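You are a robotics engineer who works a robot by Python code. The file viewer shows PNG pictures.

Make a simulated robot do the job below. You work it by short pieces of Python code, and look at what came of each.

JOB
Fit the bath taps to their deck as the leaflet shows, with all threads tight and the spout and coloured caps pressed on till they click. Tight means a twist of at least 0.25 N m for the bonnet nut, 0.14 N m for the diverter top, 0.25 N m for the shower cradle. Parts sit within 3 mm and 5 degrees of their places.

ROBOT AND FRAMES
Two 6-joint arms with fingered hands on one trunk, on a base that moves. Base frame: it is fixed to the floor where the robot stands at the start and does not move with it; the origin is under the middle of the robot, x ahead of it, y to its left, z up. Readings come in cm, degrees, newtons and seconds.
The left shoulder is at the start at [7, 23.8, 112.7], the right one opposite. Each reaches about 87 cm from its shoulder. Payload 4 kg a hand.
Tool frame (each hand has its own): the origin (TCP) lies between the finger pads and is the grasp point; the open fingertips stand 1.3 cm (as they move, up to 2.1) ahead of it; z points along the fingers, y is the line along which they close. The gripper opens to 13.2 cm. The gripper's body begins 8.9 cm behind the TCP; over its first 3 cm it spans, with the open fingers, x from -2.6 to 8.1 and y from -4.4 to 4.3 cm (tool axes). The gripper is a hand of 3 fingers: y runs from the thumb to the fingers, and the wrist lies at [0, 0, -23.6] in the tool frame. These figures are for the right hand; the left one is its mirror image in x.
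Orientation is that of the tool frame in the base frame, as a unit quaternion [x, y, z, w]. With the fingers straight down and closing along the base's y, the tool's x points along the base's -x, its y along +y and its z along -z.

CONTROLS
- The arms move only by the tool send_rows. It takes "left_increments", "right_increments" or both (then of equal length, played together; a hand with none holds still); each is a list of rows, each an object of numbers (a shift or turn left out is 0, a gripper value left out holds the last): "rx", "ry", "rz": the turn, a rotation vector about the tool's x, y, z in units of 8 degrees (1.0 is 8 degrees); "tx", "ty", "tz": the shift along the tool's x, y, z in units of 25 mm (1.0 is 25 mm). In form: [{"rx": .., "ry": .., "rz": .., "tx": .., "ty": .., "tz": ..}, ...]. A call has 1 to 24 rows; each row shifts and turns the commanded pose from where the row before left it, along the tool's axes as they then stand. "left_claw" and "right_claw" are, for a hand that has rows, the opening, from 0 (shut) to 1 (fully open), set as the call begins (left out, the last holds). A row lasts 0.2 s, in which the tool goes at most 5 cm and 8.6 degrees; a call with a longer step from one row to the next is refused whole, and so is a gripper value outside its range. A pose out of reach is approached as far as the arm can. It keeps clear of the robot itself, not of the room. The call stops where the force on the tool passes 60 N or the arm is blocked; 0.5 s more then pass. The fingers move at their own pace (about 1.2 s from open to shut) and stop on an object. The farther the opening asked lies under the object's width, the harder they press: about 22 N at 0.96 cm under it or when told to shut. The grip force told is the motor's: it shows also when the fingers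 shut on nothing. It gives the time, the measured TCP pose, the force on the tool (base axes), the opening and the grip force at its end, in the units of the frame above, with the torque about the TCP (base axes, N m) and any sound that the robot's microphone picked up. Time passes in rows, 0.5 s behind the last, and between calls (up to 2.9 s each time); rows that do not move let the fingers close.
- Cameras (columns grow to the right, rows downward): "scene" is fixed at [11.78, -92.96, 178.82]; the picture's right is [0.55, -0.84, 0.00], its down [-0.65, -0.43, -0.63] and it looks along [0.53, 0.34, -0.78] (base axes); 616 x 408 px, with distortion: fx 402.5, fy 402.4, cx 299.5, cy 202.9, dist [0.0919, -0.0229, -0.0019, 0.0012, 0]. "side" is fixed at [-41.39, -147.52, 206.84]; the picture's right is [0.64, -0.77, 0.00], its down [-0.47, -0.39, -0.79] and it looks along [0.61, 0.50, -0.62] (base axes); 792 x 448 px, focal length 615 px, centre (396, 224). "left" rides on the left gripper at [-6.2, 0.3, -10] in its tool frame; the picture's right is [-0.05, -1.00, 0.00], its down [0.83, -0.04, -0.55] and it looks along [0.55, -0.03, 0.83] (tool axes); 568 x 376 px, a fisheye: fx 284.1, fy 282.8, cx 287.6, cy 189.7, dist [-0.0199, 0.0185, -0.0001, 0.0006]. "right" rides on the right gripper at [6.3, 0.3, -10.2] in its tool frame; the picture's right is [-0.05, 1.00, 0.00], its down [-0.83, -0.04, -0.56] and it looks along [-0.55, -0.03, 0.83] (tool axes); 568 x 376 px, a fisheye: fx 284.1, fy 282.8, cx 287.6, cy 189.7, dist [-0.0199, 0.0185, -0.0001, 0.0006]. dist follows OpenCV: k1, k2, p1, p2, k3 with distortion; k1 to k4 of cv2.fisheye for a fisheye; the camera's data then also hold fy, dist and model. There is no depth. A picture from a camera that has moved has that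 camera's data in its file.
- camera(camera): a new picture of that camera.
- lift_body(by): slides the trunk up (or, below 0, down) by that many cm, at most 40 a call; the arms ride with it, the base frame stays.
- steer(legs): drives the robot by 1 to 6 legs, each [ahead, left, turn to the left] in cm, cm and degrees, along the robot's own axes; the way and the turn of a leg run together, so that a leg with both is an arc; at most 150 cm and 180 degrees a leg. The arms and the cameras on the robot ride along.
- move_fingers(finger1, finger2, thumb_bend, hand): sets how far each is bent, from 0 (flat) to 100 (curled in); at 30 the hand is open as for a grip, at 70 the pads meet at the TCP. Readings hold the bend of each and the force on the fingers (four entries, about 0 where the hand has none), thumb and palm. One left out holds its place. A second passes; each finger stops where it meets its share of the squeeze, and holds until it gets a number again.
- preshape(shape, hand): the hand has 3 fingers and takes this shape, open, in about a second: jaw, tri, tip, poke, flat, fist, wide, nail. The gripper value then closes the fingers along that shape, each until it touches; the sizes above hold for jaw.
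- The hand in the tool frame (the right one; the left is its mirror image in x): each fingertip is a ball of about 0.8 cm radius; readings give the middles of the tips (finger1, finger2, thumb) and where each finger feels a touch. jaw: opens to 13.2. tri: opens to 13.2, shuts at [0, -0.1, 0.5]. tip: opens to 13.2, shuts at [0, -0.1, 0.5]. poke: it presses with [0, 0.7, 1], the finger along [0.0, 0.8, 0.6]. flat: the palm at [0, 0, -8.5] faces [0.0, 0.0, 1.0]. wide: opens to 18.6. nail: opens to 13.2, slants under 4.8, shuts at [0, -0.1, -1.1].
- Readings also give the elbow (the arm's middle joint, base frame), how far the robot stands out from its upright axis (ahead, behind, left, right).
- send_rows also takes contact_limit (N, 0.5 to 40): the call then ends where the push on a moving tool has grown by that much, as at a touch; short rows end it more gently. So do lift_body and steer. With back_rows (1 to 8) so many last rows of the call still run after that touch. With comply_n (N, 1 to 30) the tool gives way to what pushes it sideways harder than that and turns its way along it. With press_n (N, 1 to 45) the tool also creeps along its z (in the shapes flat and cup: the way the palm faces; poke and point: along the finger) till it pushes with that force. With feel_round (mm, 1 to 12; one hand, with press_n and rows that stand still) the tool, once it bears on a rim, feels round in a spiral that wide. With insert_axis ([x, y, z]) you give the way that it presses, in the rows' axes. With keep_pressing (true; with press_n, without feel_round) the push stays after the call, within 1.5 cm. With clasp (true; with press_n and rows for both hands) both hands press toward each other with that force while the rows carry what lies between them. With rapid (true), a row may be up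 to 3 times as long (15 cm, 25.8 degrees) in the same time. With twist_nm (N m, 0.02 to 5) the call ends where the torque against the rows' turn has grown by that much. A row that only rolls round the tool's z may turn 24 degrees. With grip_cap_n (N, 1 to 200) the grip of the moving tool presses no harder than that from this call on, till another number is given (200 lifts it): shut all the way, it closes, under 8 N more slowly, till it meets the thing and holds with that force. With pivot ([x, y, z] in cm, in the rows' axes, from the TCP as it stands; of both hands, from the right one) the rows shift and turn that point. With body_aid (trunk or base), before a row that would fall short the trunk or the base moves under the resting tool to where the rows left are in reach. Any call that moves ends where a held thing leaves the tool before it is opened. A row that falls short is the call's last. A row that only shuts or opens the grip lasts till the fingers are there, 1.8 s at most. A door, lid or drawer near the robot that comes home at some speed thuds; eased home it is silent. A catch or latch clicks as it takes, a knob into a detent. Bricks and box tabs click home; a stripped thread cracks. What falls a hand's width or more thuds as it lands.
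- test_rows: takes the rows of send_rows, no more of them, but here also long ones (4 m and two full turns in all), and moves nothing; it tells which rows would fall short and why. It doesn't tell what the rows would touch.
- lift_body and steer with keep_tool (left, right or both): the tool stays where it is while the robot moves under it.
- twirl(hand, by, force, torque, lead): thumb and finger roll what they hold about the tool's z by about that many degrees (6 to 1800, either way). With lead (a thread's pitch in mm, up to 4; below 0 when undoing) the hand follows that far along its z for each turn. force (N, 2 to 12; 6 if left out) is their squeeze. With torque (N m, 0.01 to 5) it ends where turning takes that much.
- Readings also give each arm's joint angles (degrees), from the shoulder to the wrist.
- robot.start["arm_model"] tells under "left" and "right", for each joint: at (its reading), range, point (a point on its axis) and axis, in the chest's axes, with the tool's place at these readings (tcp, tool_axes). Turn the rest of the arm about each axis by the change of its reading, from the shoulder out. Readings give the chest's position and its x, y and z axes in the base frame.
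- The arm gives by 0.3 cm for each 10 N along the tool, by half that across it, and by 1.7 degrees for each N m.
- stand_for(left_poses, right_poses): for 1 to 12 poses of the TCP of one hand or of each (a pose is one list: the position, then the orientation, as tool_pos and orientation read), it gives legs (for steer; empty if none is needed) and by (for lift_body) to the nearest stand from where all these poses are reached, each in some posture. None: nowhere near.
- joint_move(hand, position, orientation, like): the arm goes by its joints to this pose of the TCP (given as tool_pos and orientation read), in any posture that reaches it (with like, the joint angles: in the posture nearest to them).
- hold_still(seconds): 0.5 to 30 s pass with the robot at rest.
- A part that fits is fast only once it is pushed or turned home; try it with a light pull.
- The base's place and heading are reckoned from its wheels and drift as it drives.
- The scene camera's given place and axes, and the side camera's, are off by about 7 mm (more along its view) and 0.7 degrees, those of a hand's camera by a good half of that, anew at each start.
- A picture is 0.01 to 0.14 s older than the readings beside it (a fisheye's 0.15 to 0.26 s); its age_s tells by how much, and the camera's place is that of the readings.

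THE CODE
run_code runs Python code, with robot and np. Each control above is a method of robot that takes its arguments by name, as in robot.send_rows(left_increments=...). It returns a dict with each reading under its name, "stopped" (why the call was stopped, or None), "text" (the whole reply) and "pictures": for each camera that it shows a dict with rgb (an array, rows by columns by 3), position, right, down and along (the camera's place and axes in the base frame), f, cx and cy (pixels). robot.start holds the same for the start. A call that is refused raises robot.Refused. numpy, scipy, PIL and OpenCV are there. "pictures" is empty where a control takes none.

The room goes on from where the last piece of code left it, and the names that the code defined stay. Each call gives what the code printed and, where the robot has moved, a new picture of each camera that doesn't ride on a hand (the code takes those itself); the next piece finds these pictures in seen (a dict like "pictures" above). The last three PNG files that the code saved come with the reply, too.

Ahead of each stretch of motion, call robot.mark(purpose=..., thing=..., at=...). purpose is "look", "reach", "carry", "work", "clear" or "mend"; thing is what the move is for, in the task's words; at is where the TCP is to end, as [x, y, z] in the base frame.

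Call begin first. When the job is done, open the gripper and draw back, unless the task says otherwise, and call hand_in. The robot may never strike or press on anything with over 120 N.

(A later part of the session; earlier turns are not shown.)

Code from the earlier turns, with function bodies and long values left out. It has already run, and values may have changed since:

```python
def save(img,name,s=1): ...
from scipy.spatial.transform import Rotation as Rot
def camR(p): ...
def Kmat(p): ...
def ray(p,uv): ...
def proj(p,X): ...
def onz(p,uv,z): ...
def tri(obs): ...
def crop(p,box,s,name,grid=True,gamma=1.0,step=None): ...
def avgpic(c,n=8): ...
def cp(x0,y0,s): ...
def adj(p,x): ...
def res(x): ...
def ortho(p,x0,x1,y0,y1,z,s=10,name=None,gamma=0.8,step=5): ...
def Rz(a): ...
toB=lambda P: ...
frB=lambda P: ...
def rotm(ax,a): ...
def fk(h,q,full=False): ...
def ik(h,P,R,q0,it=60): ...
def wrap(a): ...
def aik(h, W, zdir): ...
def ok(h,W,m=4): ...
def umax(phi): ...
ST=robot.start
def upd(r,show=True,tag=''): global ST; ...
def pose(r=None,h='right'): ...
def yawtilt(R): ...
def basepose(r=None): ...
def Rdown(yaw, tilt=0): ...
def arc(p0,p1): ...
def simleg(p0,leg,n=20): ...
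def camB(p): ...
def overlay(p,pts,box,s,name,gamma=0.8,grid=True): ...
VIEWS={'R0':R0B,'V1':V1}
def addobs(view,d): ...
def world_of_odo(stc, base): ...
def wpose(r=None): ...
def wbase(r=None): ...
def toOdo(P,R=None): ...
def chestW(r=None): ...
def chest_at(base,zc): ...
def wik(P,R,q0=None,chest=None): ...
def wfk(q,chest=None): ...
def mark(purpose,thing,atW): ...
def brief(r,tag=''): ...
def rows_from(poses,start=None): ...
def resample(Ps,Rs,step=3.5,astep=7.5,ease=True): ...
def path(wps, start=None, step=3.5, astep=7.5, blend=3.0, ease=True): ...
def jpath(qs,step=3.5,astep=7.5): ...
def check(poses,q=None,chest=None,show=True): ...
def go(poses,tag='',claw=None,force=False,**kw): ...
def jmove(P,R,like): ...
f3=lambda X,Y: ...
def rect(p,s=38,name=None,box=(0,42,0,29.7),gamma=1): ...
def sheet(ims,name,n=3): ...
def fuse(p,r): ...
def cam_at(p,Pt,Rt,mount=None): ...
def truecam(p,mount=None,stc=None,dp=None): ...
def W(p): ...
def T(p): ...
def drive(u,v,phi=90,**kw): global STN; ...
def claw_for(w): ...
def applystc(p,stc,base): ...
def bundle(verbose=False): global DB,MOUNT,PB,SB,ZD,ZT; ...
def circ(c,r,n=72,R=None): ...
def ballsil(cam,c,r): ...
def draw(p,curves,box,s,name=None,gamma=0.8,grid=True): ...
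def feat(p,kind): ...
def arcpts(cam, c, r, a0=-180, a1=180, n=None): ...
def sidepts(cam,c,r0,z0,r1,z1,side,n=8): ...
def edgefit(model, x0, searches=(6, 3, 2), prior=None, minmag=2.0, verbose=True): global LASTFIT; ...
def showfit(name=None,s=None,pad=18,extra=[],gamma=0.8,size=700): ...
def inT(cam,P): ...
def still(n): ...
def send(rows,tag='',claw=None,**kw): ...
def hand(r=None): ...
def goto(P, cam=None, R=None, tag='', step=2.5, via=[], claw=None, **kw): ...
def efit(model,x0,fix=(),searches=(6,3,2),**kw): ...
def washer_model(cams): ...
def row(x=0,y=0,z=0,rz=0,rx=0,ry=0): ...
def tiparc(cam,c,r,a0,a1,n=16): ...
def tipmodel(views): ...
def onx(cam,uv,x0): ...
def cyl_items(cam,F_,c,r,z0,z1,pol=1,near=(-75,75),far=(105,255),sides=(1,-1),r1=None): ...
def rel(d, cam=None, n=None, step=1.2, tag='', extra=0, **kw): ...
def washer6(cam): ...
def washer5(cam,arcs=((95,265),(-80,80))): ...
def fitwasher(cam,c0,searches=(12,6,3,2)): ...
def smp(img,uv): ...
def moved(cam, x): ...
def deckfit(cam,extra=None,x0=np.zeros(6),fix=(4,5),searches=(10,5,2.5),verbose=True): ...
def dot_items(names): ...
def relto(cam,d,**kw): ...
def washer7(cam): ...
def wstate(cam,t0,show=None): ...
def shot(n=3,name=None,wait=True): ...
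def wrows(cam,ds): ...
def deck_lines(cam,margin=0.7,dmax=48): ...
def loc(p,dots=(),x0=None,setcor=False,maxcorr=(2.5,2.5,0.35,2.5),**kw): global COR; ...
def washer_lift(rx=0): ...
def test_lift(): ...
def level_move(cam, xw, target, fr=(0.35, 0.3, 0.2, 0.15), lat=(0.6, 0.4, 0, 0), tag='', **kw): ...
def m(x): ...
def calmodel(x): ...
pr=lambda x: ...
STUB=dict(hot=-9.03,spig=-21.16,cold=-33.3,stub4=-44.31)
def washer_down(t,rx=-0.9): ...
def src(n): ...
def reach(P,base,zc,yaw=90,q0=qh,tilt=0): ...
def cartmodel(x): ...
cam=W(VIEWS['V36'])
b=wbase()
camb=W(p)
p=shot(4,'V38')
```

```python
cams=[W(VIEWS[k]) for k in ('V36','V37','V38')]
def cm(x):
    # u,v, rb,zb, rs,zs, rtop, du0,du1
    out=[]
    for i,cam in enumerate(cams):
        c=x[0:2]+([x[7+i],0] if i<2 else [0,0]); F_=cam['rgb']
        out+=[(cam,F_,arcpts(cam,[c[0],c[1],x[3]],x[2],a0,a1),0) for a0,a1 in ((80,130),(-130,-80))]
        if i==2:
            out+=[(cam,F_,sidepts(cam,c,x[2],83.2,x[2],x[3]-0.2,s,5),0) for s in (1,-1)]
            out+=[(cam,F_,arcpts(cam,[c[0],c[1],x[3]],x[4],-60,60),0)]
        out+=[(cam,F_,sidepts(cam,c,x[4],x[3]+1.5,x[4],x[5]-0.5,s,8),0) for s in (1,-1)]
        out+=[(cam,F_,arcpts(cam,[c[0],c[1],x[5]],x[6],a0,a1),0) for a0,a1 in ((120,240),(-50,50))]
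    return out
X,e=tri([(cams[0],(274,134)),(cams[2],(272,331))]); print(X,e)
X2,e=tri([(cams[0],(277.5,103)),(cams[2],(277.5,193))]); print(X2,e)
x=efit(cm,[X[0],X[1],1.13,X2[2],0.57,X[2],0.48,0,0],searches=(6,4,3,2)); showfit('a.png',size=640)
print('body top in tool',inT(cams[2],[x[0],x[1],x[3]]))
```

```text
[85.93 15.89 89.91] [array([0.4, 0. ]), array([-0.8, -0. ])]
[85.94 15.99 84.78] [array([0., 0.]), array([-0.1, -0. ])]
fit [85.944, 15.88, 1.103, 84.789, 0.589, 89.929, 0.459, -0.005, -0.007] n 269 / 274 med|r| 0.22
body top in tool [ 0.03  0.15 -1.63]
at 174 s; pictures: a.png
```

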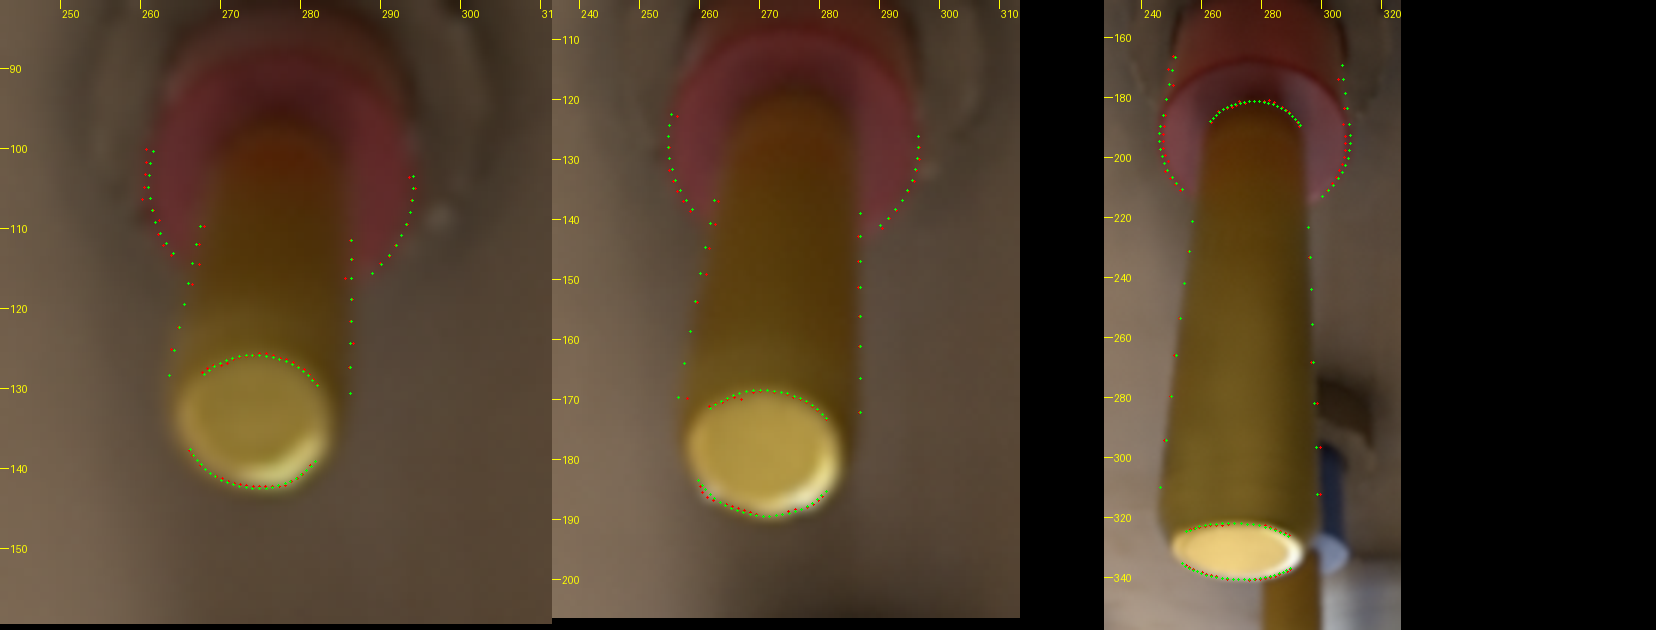

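```python
r=send(still(1),'pinch',claw=0,grip_cap_n=10); hand()
mark('carry','red cartridge',[61.7,-9.03,87.2])
cam=cams[2]
r=send(wrows(cam,[[0,0,.4],[0,0,.7],[0,0,.9],[0,0,1.2]]),'lift'); hand()
p=shot(4,'V39'); crop(p,(170,80,400,376),4,'a.png',gamma=0.7)
```

```text
pinch t176.5 P [85.81 15.87 83.21] yaw 89.9 tilt 0.1 F [ 2.49 -0.59  0.3 ] M [-0.03 -0.02  0.  ] w 1.4 gf 7.1 q [25, 37, 0, 31, 37, -66, 55] base [ 25.1  -26.35  89.71] zc 143.8 STOP: None
    left_mean force : [0.04, -0.04, -0.09]
    right_mean force : [0.63, -0.2, 0.16]
    right_touch : [[0.68, 0.7, -0.64], [-0.63, 0.95, -0.6], [0.02, -1.05, -1.18]]
    right joints allow a turn about the tool's z of : [110.0, -220.0]
   tips [[1.23, 1.29, -1.1], [-1.18, 1.41, -1.19], [0.03, -1.79, -1.22]] bend [72.0, 72.0, 54.0] ff [2.8, 3.7, 0.0, 0.0, 3.8, 0.0]
lift t177.8 P [85.62 15.97 86.37] yaw 89.9 tilt 0.2 F [-0.98 -0.23 -1.1 ] M [ 0.01 -0.02  0.04] w 1.41 gf 10.4 q [18, 40, 0, 45, 40, -73, 61] base [ 25.1  -26.35  89.71] zc 143.8 STOP: None
    right_touch : [[0.72, 0.79, -0.68], [-0.73, 0.82, -0.84], [0.04, -1.08, -1.19]]
    right joints allow a turn about the tool's z of : [110.0, -230.0]
   tips [[1.23, 1.29, -1.1], [-1.18, 1.41, -1.19], [-0.03, -1.87, -1.33]] bend [72.0, 72.0, 53.0] ff [3.0, 3.5, 0.0, 0.1, 6.0, 0.0]
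at 178 s; pictures: scene, side, a.png
```

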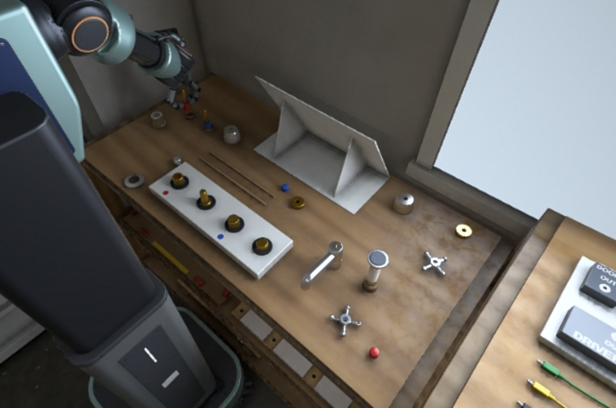

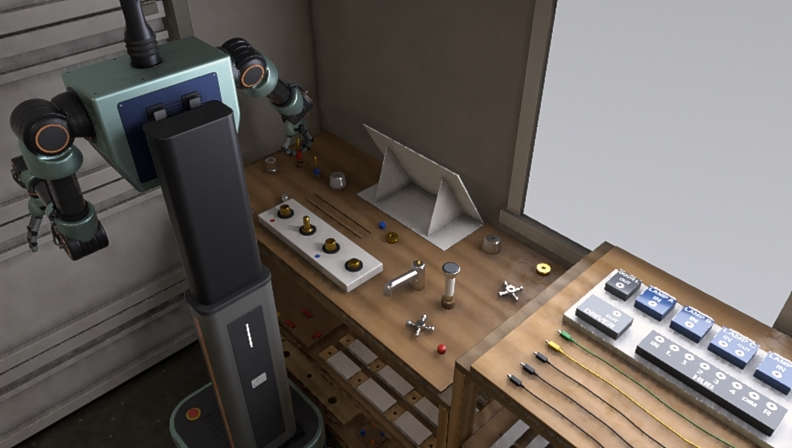

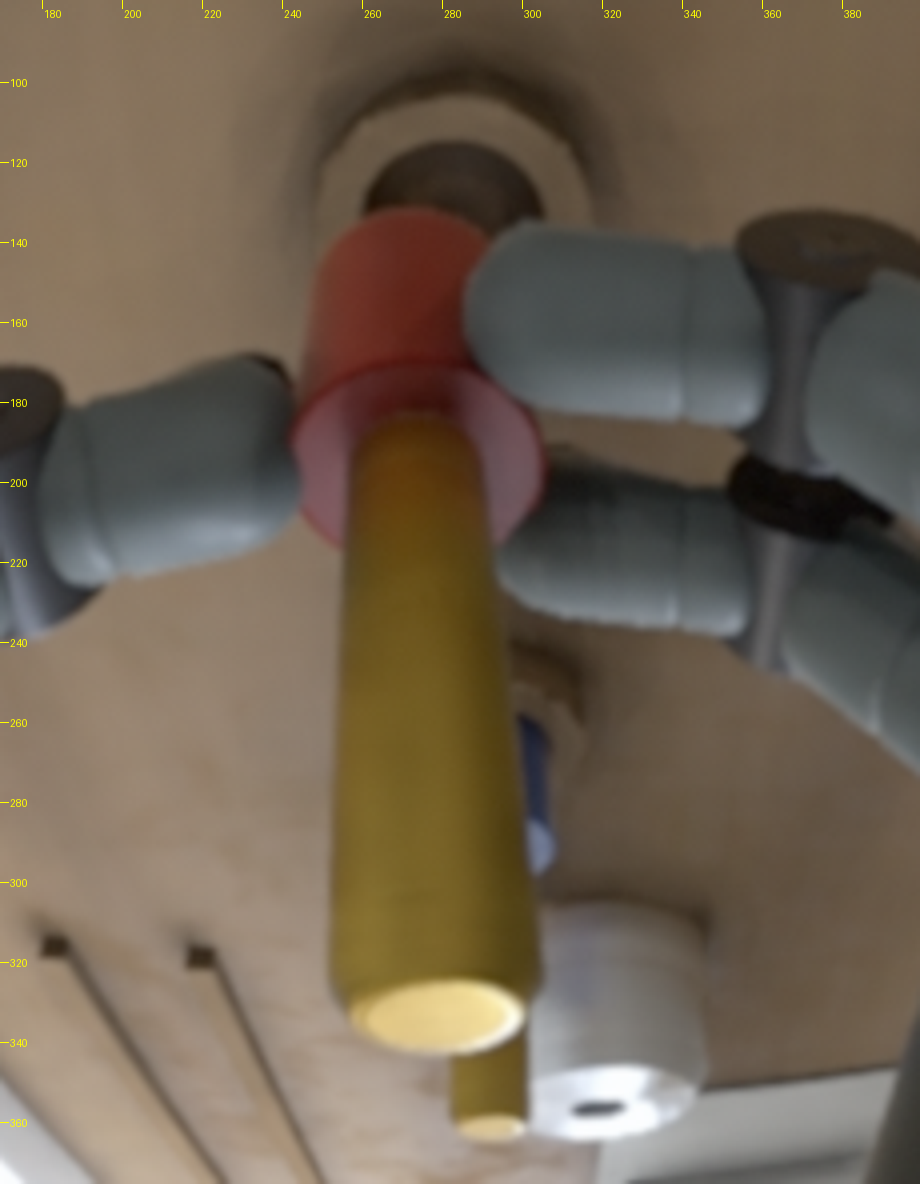

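```python
def rev(cam,x,feats,F_=None):
    # x: centre (3), tilt about u and v in degrees; feats: ('a',z,r,a0,a1[,F,pol]) or ('s',z0,r0,z1,r1,side[,F,pol])
    R=Rot.from_rotvec(np.radians([x[3],x[4],0])).as_matrix(); c=np.array(x[:3],float)
    lc={'position':R.T@(np.array(cam['position'])-c)}; out=[]
    for f in feats:
        if f[0]=='a': P,N,Tn=arcpts(lc,[0,0,f[1]],f[2],f[3],f[4]); ex=f[5:]
        else: P,N,Tn=sidepts(lc,[0,0],f[2],f[1],f[4],f[3],f[5],8); ex=f[6:]
        Fi=(cam['rgb'] if F_ is None else F_) if not ex else featc(cam,ex[0])
        out.append((cam,Fi,(P@R.T+c,N@R.T,Tn@R.T),ex[1] if ex else 0))
    return out
def featc(cam,k):
    key='_f'+k
    if key not in cam: cam[key]=feat(cam,k)
    return cam[key]
def axis_of(x): return Rot.from_rotvec(np.radians([x[3],x[4],0])).apply([0,0,1.])
def tilt_of(a):
    w=np.cross([0,0,1.],a); n=np.linalg.norm(w); return np.degrees(w/max(n,1e-9)*np.arcsin(min(n,1)))[:2]
def toT(cam,x): return inT(cam,x[:3]),cam['Rt'].T@axis_of(x)
def fromT(cam,h): return np.r_[cam['Pt']+cam['Rt']@h[0],tilt_of(cam['Rt']@h[1])]
def cartfeats(L,rb=1.103,rs=0.589,H=5.14):
    return [('a',-L,rb,-70,20),('s',-L+0.3,rb,-1.3,rb,-1),('a',0,rb,95,115),('a',0,rb,-140,-100),('a',0,rs,-60,60),('s',1.5,rs,H-0.5,rs,1),('s',1.5,rs,H-0.5,rs,-1),('a',H,0.459,120,240),('a',H,0.459,-50,50)]
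cam=W(VIEWS['V39'])
x0=np.r_[fromT(cam,(np.array([0,0.05,-1.7]),np.array([0,0.03,-1]))),3.4]
x=efit(lambda x:rev(cam,x,cartfeats(x[5])),x0,searches=(8,5,3,2)); showfit('a.png',size=1000); print(toT(cam,x))
```

```text
fit [85.664, 16.017, 88.007, 0.618, 3.472, 3.262] n 107 / 123 med|r| 0.23
(array([ 0.04, -0.01, -1.7 ]), array([-0.01,  0.06, -1.  ]))
at 178 s; pictures: a.png
```

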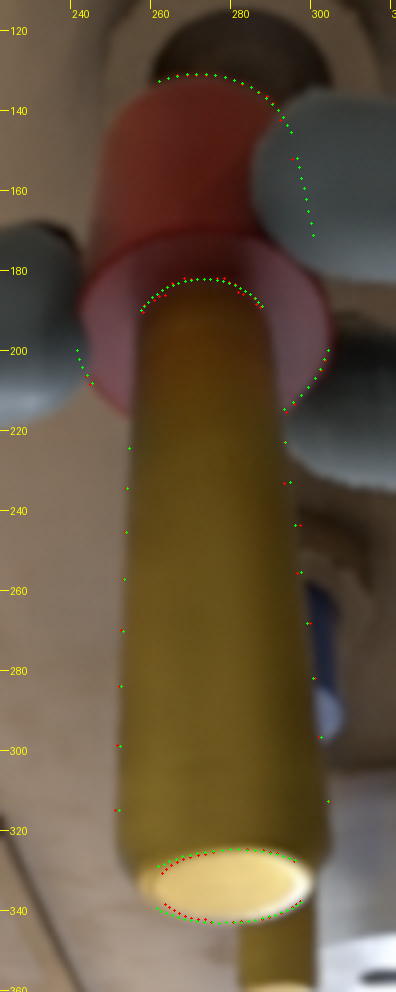

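```python
def cartfeats(L,rb=1.103,rs=0.589,H=5.14):
    return [('a',-L,rb,-20,70),('s',-L+0.4,rb,-1.0,rb,1),('a',0,rb,100,140),('a',0,rb,-115,-85),('a',0,rs,-60,60),('s',1.5,rs,H-0.5,rs,1),('s',1.5,rs,H-0.5,rs,-1),('a',H,0.459,120,240),('a',H,0.459,-50,50)]
x=efit(lambda x:rev(cam,x,cartfeats(x[5])),x,searches=(4,3,2)); hc=toT(cam,x); print(hc); LC=x[5]
def place_pose(h,target,yaw,axis=(0,0,1.)):
    # tool pose that puts the held part's reference point on target with its axis along 'axis'
    R0=Rdown(yaw); a=R0@h[1]; w=np.cross(a,axis); n=np.linalg.norm(w)
    R=Rot.from_rotvec(w/max(n,1e-9)*np.arcsin(min(n,1))).as_matrix()@R0
    return np.array(target,float)-R@h[0],R
Pp,Rp=place_pose(hc,[61.83,-9.03,87.4+3.4+1.3],90); print(Pp,yawtilt(Rp))
P0,_=wpose()
ps=path([P0+[-1,-1,4.5],[72,2,91.5],[64,-6.5,91.3],(Pp,Rp)],step=3.2); check(ps)
r=go(ps,'hover'); hand()
p=shot(4,'V40'); cam=loc(p,('hot',),setcor=True)
x=efit(lambda x:rev(cam,x,cartfeats(LC)),fromT(cam,hc),searches=(6,4,3,2)); hc=toT(cam,x); print(hc)
showfit('b.png',size=1000,pad=50,extra=[(proj(cam,arcpts(cam,[61.83,-9.03,87.4],1.58)[0]),1),(proj(cam,arcpts(cam,[61.83,-9.03,87.4],1.16)[0]),2)])
crop(p,(0,0,568,376),2.5,'a.png',gamma=0.8)
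```

```text
fit [85.67, 16.014, 88.017, 0.34, 3.321, 3.285] n 115 / 124 med|r| 0.38
(array([ 0.04, -0.  , -1.71]), array([-0.  ,  0.06, -1.  ]))
[61.93 -9.07 90.4 ] (np.float64(89.9963189541387), np.float64(3.3813212358790907))
check n 13 err 0.01 qmin [-52.  42.  51.  27. -79.  64.] qmax [ 15.  64. 127.  53. -64. 123.] qend [-52.  49. 127.  27. -69. 120.] elbow zmin 122
hover t181.8 P [61.91 -9.19 90.14] yaw 89.9 tilt 3.1 F [ 0.05 -1.2  -1.5 ] M [-0.01 -0.    0.  ] w 1.3 gf 9.7 q [-52, 50, 0, 127, 28, -68, 121] base [ 25.1  -26.35  89.71] zc 143.9 STOP: None
    right_touch : [[0.71, 0.82, -0.55], [-0.73, 0.78, -0.63], [0.06, -1.09, -1.19]]
    right joints allow a turn about the tool's z of : [50.0, -290.0]
   tips [[1.17, 1.23, -1.06], [-1.25, 1.37, -1.11], [-0.04, -1.78, -1.18]] bend [72.0, 72.0, 54.0] ff [4.8, 5.2, 0.1, 0.0, 8.5, 0.0]
fit [0.11, -0.043, 0.134, 0.004, 0.0, 0.0] n 223 / 253 med|r| 0.11
   TCP true [62.11 -9.23 90.29] corr [ 0.11 -0.04  0.13  0.  ]
fit [61.99, -9.175, 91.949, -0.253, -0.57] n 120 / 124 med|r| 0.32
(array([ 0.06, -0.03, -1.66]), array([ 0.  ,  0.04, -1.  ]))
at 182 s; pictures: scene, side, b.png, a.png
```

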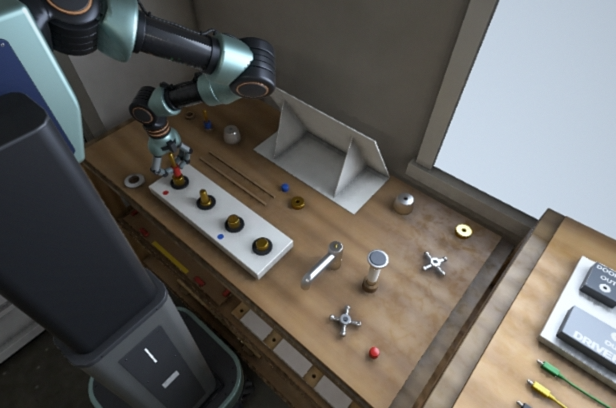

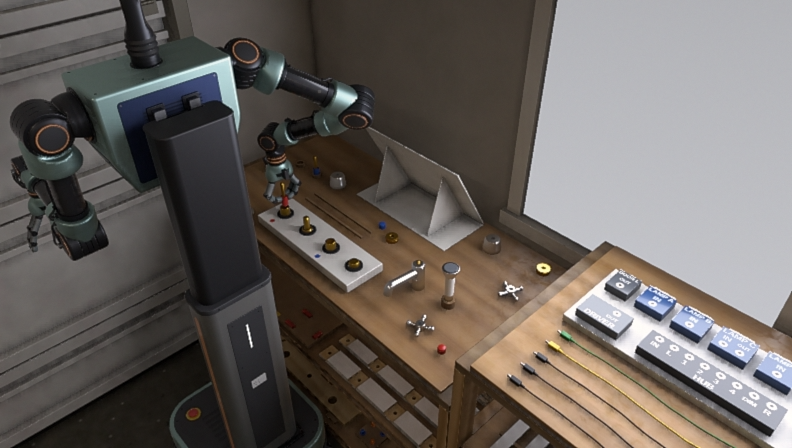

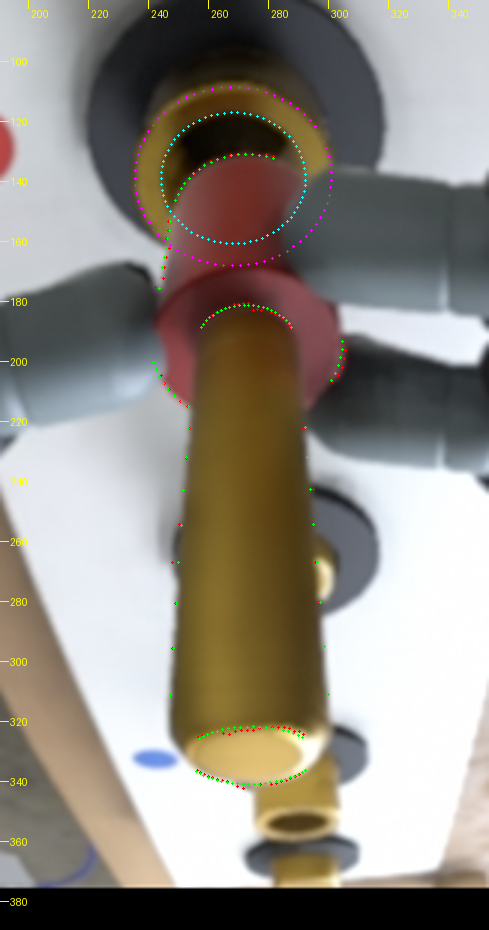

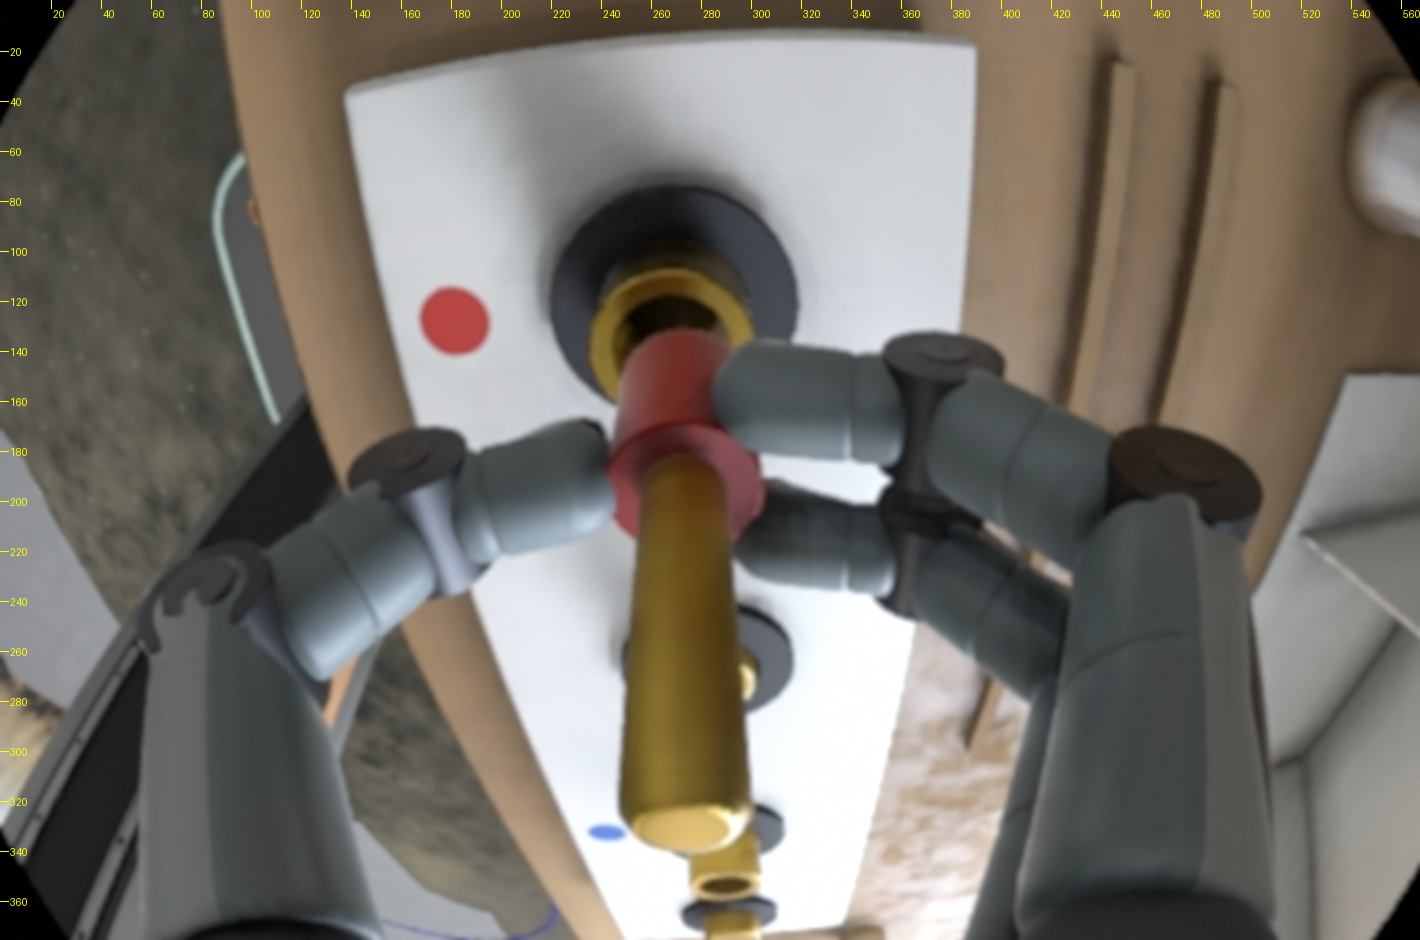

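```python
r=level_move(cam,x,[61.83,-9.03,87.4+3.45+0.3],fr=(0.4,0.35,0.25),lat=(0.6,0.4,0),tag='align')
p=shot(4,'V41'); cam=loc(p,('hot',))
x=efit(lambda x:rev(cam,x,cartfeats(LC)),fromT(cam,hc),searches=(4,3,2)); hc=toT(cam,x); print(hc,'foot',x[:3]-axis_of(x)*3.4)
draw(cam,[(l[1],0) for l in LASTFIT]+[(proj(cam,arcpts(cam,[61.83,-9.03,87.4],1.58)[0]),1),(proj(cam,arcpts(cam,[61.83,-9.03,87.4],1.16)[0]),2)],(215,95,325,205),9,'a.png')
```

```text
align t183.2 P [62.08 -9.03 89.51] yaw 90.1 tilt 2.7 F [ 0.27  0.24 -0.7 ] M [-0.01 -0.   -0.02] w 1.3 gf 10.0 q [-51, 47, 0, 125, 27, -68, 118] base [ 25.21 -26.4   89.71] zc 143.9 STOP: None
    right_touch : [[0.67, 0.78, -0.59], [-0.73, 0.78, -0.55], [0.06, -1.04, -1.23]]
    right joints allow a turn about the tool's z of : [50.0, -290.0]
fit [-0.039, 0.157, -0.015, -0.001, 0.0, 0.0] n 223 / 230 med|r| 0.14
   TCP true [62.   -8.96 89.5 ] corr [-0.04  0.16 -0.02 -0.  ]
fit [61.902, -8.903, 91.172, -0.136, -0.097] n 122 / 124 med|r| 0.30
(array([ 0.07, -0.02, -1.68]), array([ 0.01,  0.05, -1.  ])) foot [61.91 -8.91 87.77]
at 184 s; pictures: scene, side, a.png
```

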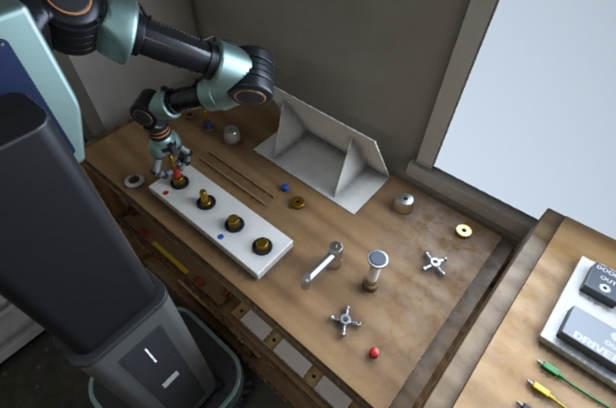

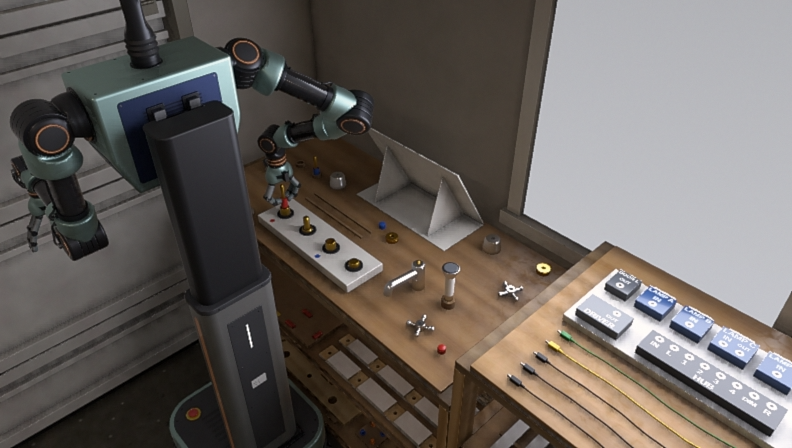

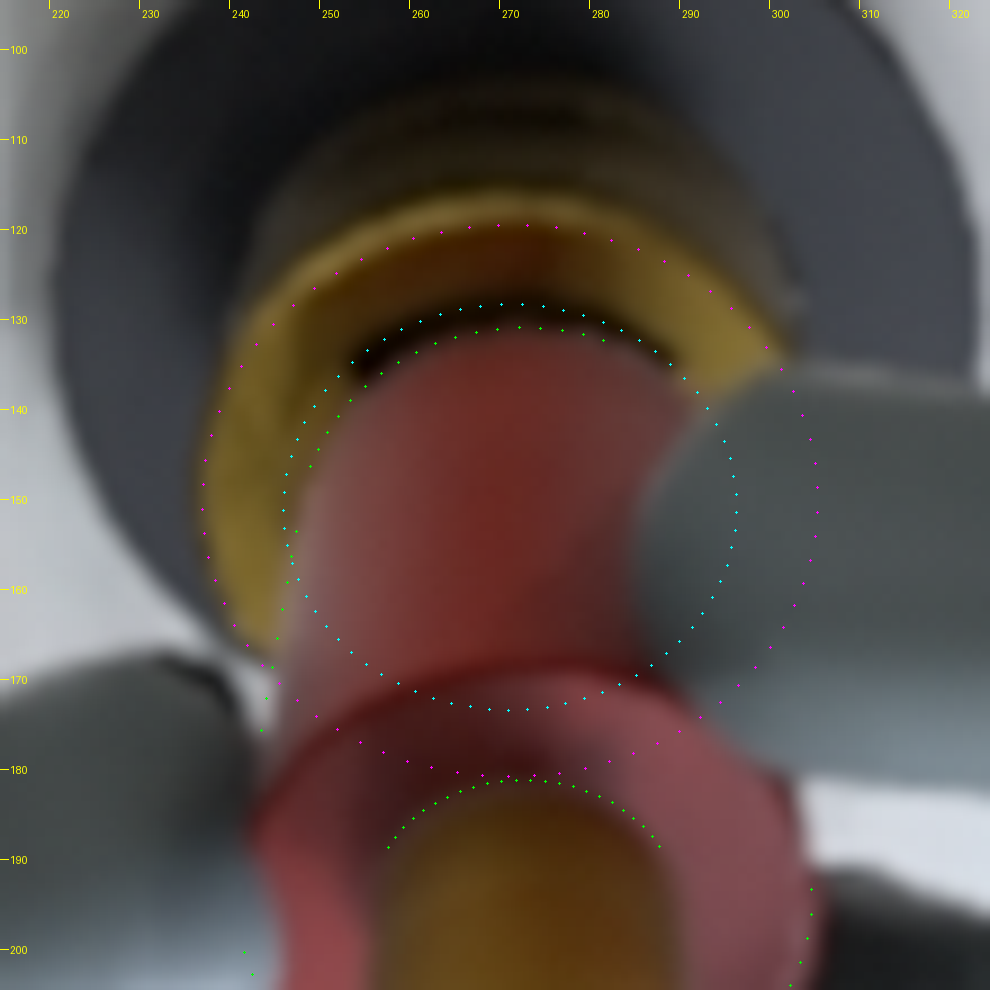

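```python
def stubfit(cam,name,a0=-35,a1=100,ia=(-35,35),z=87.4):
    c0=[61.83,STUB[name],z,0,0,1.58,1.16]
    return efit(lambda s:rev(cam,s,[('a',0,s[5],a0,a1),('a',0,s[6],*ia,'r',1)]),c0,fix=[2,3,4,5,6],searches=(5,3,2))
s=stubfit(cam,'hot'); showfit('a.png',size=900)
print('foot - stub',x[:3]-axis_of(x)*3.4-s[:3])
```

```text
fit [61.847, -8.948, 87.4, 0.0, 0.0, 1.58, 1.16] n 41 / 41 med|r| 0.41
foot - stub [0.06 0.04 0.37]
at 184 s; pictures: a.png
```

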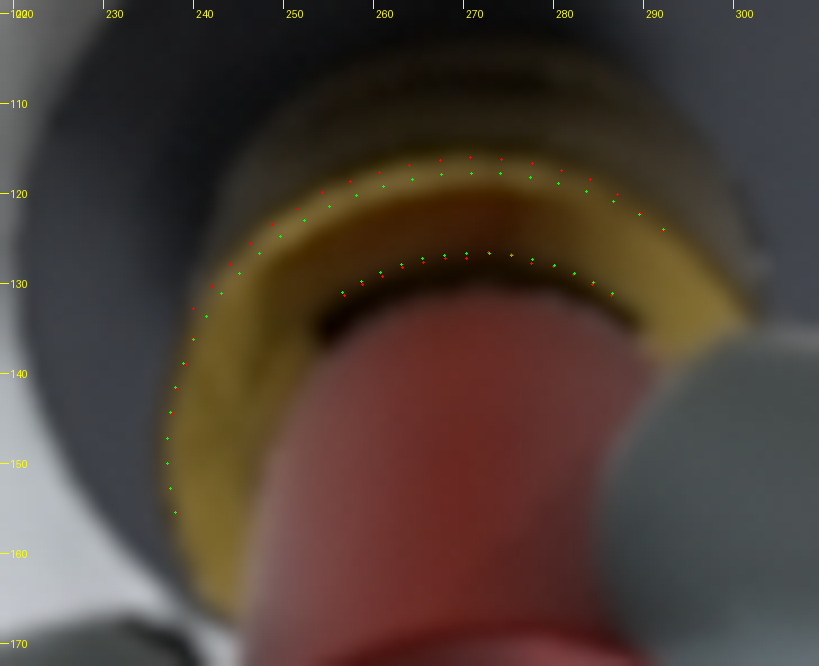

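```python
ds=[[-0.06,-0.02,-0.15],[0,0,-0.2],[0,0,-0.2],[0,0,-0.25],[0,0,-0.35],[0,0,-0.4],[0,0,-0.35]]
r=send(wrows(cam,ds),'insert',contact_limit=3); hand()
p=shot(3,wait=False); crop(p,(170,80,400,376),4,'a.png',gamma=0.7)
```

```text
insert t185.5 P [61.96 -9.12 87.68] yaw 90.1 tilt 2.7 F [ 0.84  0.51 -0.8 ] M [-0.04  0.02  0.01] w 1.3 gf 9.6 q [-49, 41, 0, 122, 25, -69, 113] base [ 25.21 -26.4   89.71] zc 143.9 STOP: None
    right_touch : [[0.71, 0.75, -0.64], [-0.75, 0.81, -0.67], [-0.07, -1.07, -1.21]]
    right joints allow a turn about the tool's z of : [60.0, -280.0]
   tips [[1.17, 1.23, -1.06], [-1.25, 1.37, -1.11], [-0.04, -1.78, -1.18]] bend [72.0, 72.0, 54.0] ff [5.1, 5.6, 0.0, 0.0, 8.5, 0.0]
at 186 s; pictures: scene, side, a.png
```

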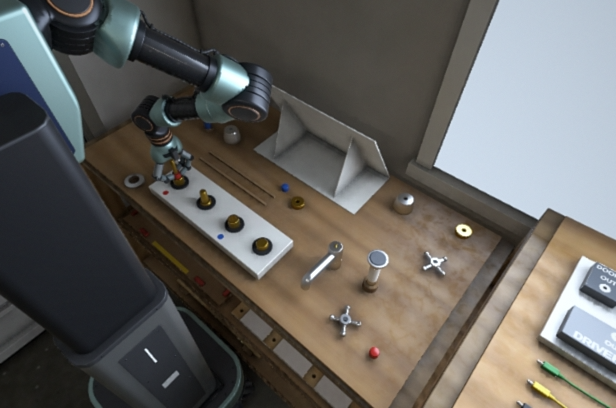

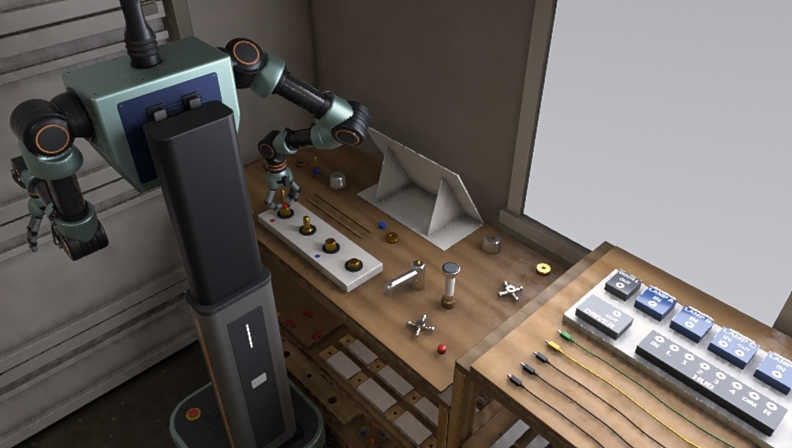

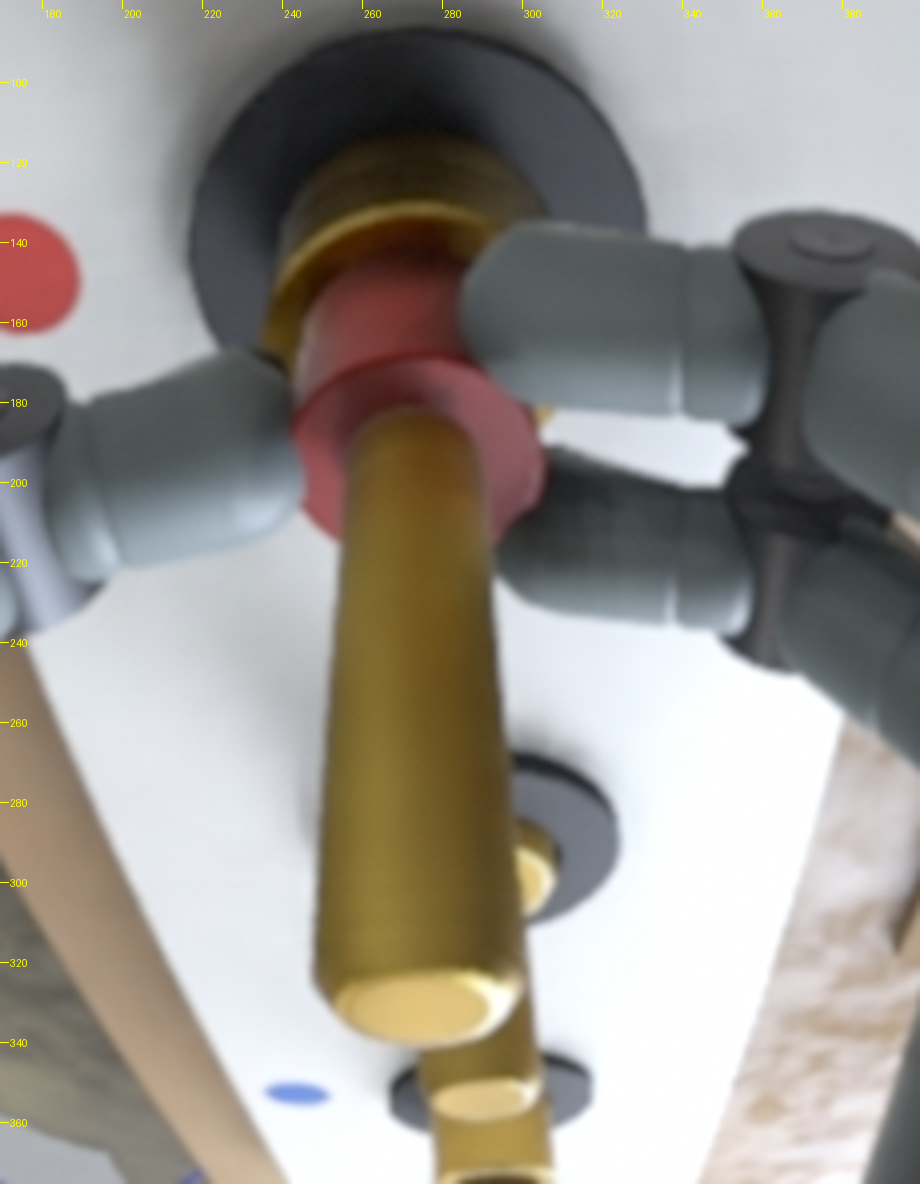

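```python
mark('clear','red cartridge',[61.9,-9.1,89])
r=send(wrows(cam,[[0,0,0.0],[0,0,0.1],[0,0,0.3],[0,0,0.5]]),'release',claw=claw_for(4.2)); hand()
p=shot(4,'V42'); cam=loc(p,('hot',))
def cartfeats2(rb=1.103,rs=0.589,H=5.14):
    return [('a',0,rb,80,130),('a',0,rb,-130,-80),('a',0,rs,-60,60),('s',1.5,rs,H-0.5,rs,1),('s',1.5,rs,H-0.5,rs,-1),('a',H,0.459,120,240),('a',H,0.459,-50,50)]
crop(p,(170,80,400,376),4,'a.png',gamma=0.7)
```

```text
release t187.5 P [61.89 -9.02 88.52] yaw 90.1 tilt 2.7 F [-0.5  -0.06  0.3 ] M [-0.01  0.03 -0.03] w 4.08 gf 0.1 q [-50, 43, 0, 124, 26, -69, 115] base [ 25.21 -26.4   89.71] zc 143.9 STOP: None
    right joints allow a turn about the tool's z of : [50.0, -280.0]
   tips [[1.17, 2.82, -1.13], [-1.22, 2.85, -1.14], [0.02, -2.96, -1.25]] bend [61.0, 61.0, 45.0] ff [0.0, 0.0, 0.0, 0.0, 0.1, 0.0]
fit [-0.015, 0.031, 0.018, -0.101, 0.0, 0.0] n 199 / 223 med|r| 0.15
   TCP true [61.89 -9.05 88.49] corr [-0.02  0.03  0.02 -0.1 ]
at 188 s; pictures: scene, side, a.png
```

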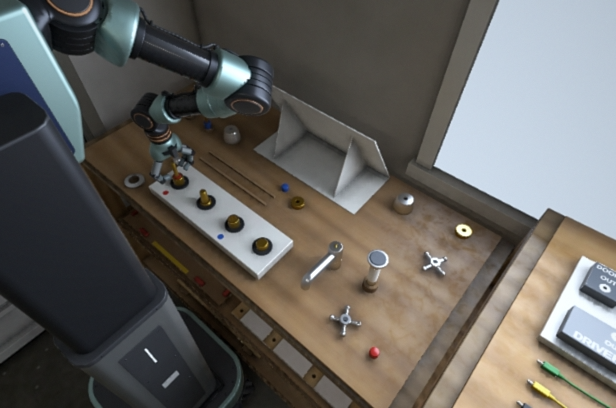

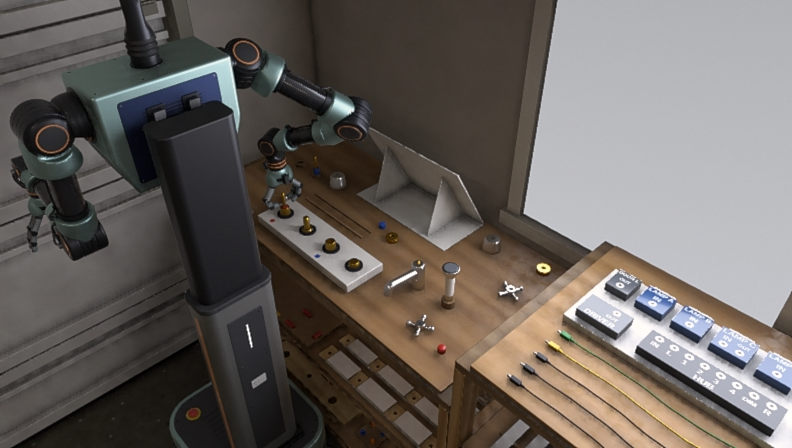

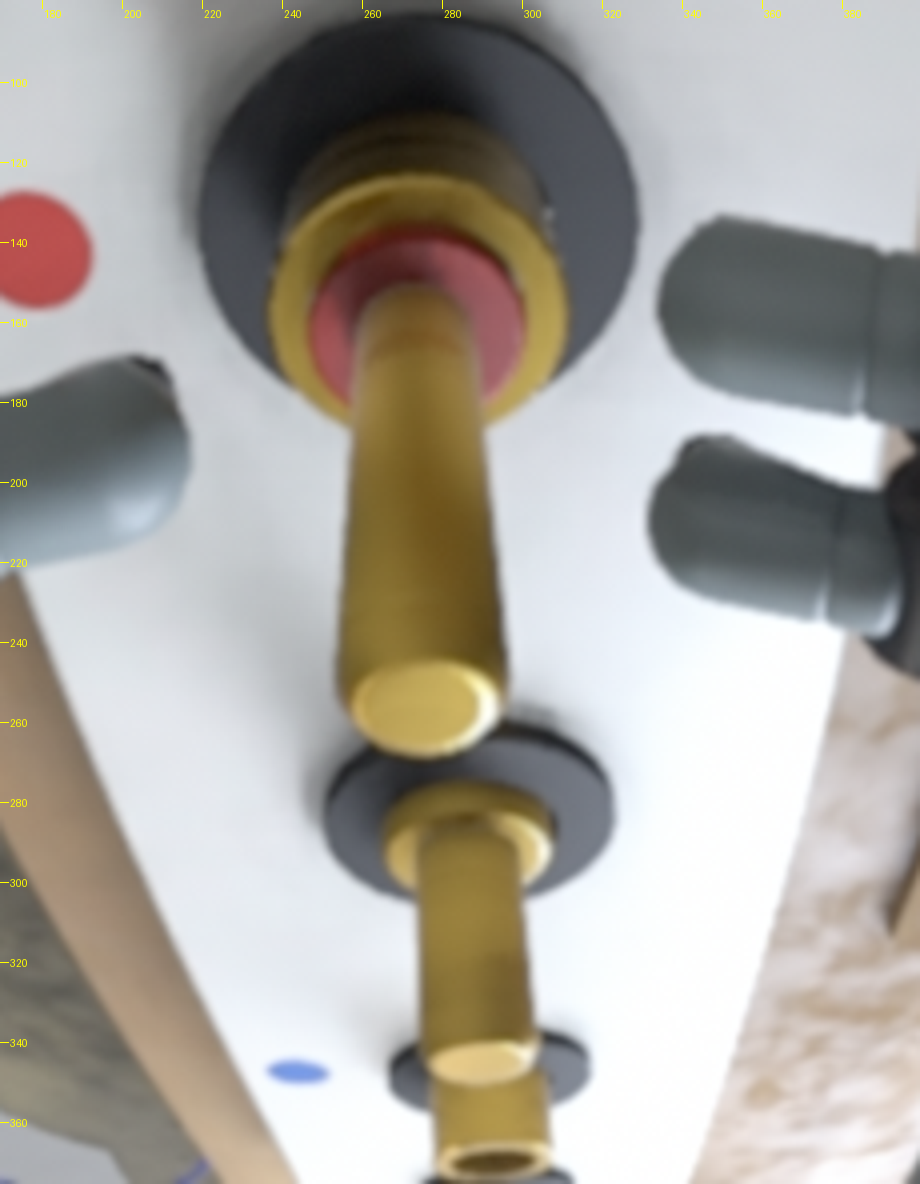

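```python
x=efit(lambda x:rev(cam,x,cartfeats2()),[61.83,-9.03,87.7,0,0],searches=(6,4,3,2)); ims=showfit(None,size=900)
s=efit(lambda s:rev(cam,s,[('a',0,s[5],-150,150,'rb',-1)]),[61.83,-9.03,87.4,0,0,1.6],fix=[2,3,4],searches=(5,3,2)); ims+=showfit(None,size=600)
sheet(ims,'a.png')
```

```text
fit [61.821, -8.86, 88.026, -0.019, 0.414] n 103 / 104 med|r| 0.11
fit [61.847, -8.976, 87.4, 0.0, 0.0, 1.609] n 60 / 60 med|r| 0.31
at 188 s; pictures: a.png
```

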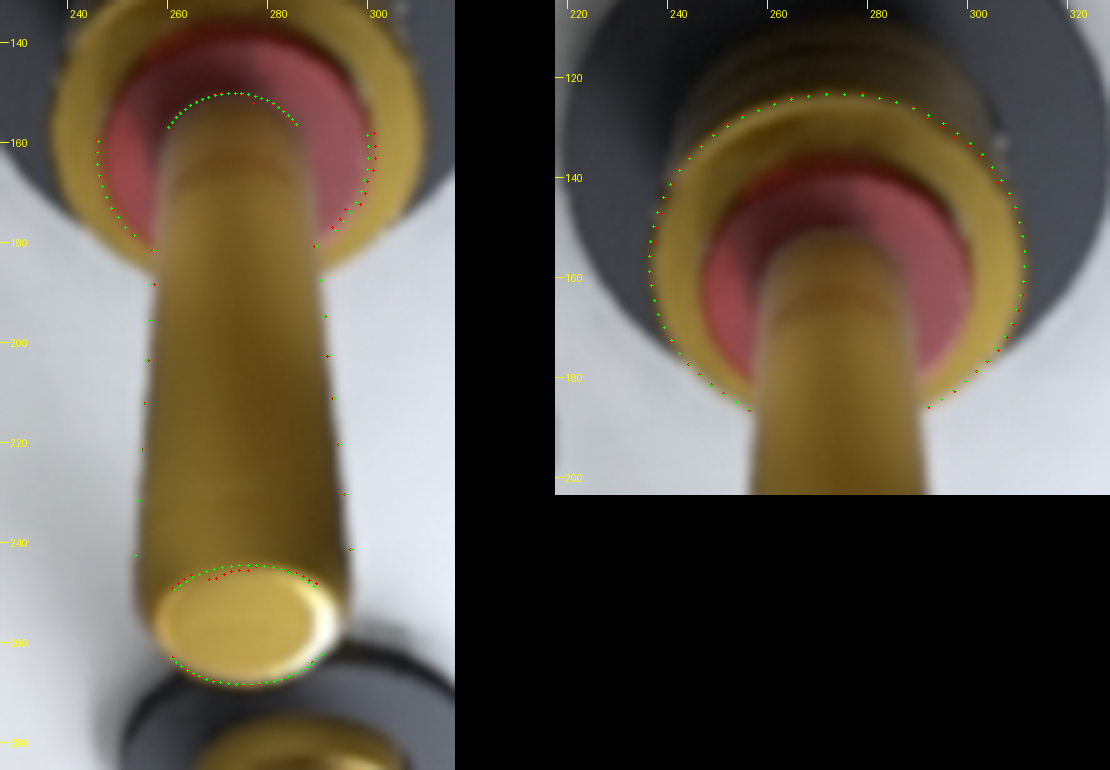

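```python
est=[]
for k in ('V36','V37'):
    c=W(VIEWS[k]); y=efit(lambda x:rev(c,x,cartfeats2()),[85.92,5.8,84.79,0,0],fix=[2,3,4],searches=(6,4,3,2)); est.append(y[:2])
cb=np.mean(est,0); print(cb)
mark('reach','blue cartridge',[cb[0]-0.15,cb[1],83.2])
P0,R0=wpose()
ps=path([P0+[0,5,2.2],[74,3,92.6],([cb[0]-0.3,cb[1],92.3],90,0),([cb[0]-0.2,cb[1],84.5],90,0)],step=3.2,blend=2.5); check(ps)
r=go(ps,'over blue')
p=shot(4,'V43'); cam=W(p)
y=efit(lambda x:rev(cam,x,cartfeats2()),[cb[0],cb[1],84.79,0,0],fix=[3,4],searches=(10,6,3,2)); print(inT(cam,y[:3])); showfit('a.png',size=900,pad=60)
```

```text
fit [85.933, 5.88, 84.79, 0.0, 0.0] n 104 / 104 med|r| 0.30
fit [85.925, 5.934, 84.79, 0.0, 0.0] n 104 / 104 med|r| 0.41
[85.93  5.91]
check n 13 err 0.01 qmin [-47.  43.  63.  27. -75.  68.] qmax [ -7.  68. 123.  67. -62. 114.] qend [ -7.  48.  63.  54. -66.  68.] elbow zmin 122
over blue t191.1 P [85.82  5.98 84.22] yaw 89.9 tilt 0.3 F [-0.27 -0.24  0.3 ] M [ 0.01  0.02 -0.03] w 4.09 gf 0.1 q [-7, 49, 0, 64, 55, -66, 68] base [ 25.21 -26.4   89.71] zc 143.9 STOP: None
    right joints allow a turn about the tool's z of : [100.0, -240.0]
fit [85.939, 5.877, 84.794, 0.0, 0.0] n 103 / 104 med|r| 0.29
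[-0.04  0.32 -0.37]
at 192 s; pictures: scene, side, a.png
```

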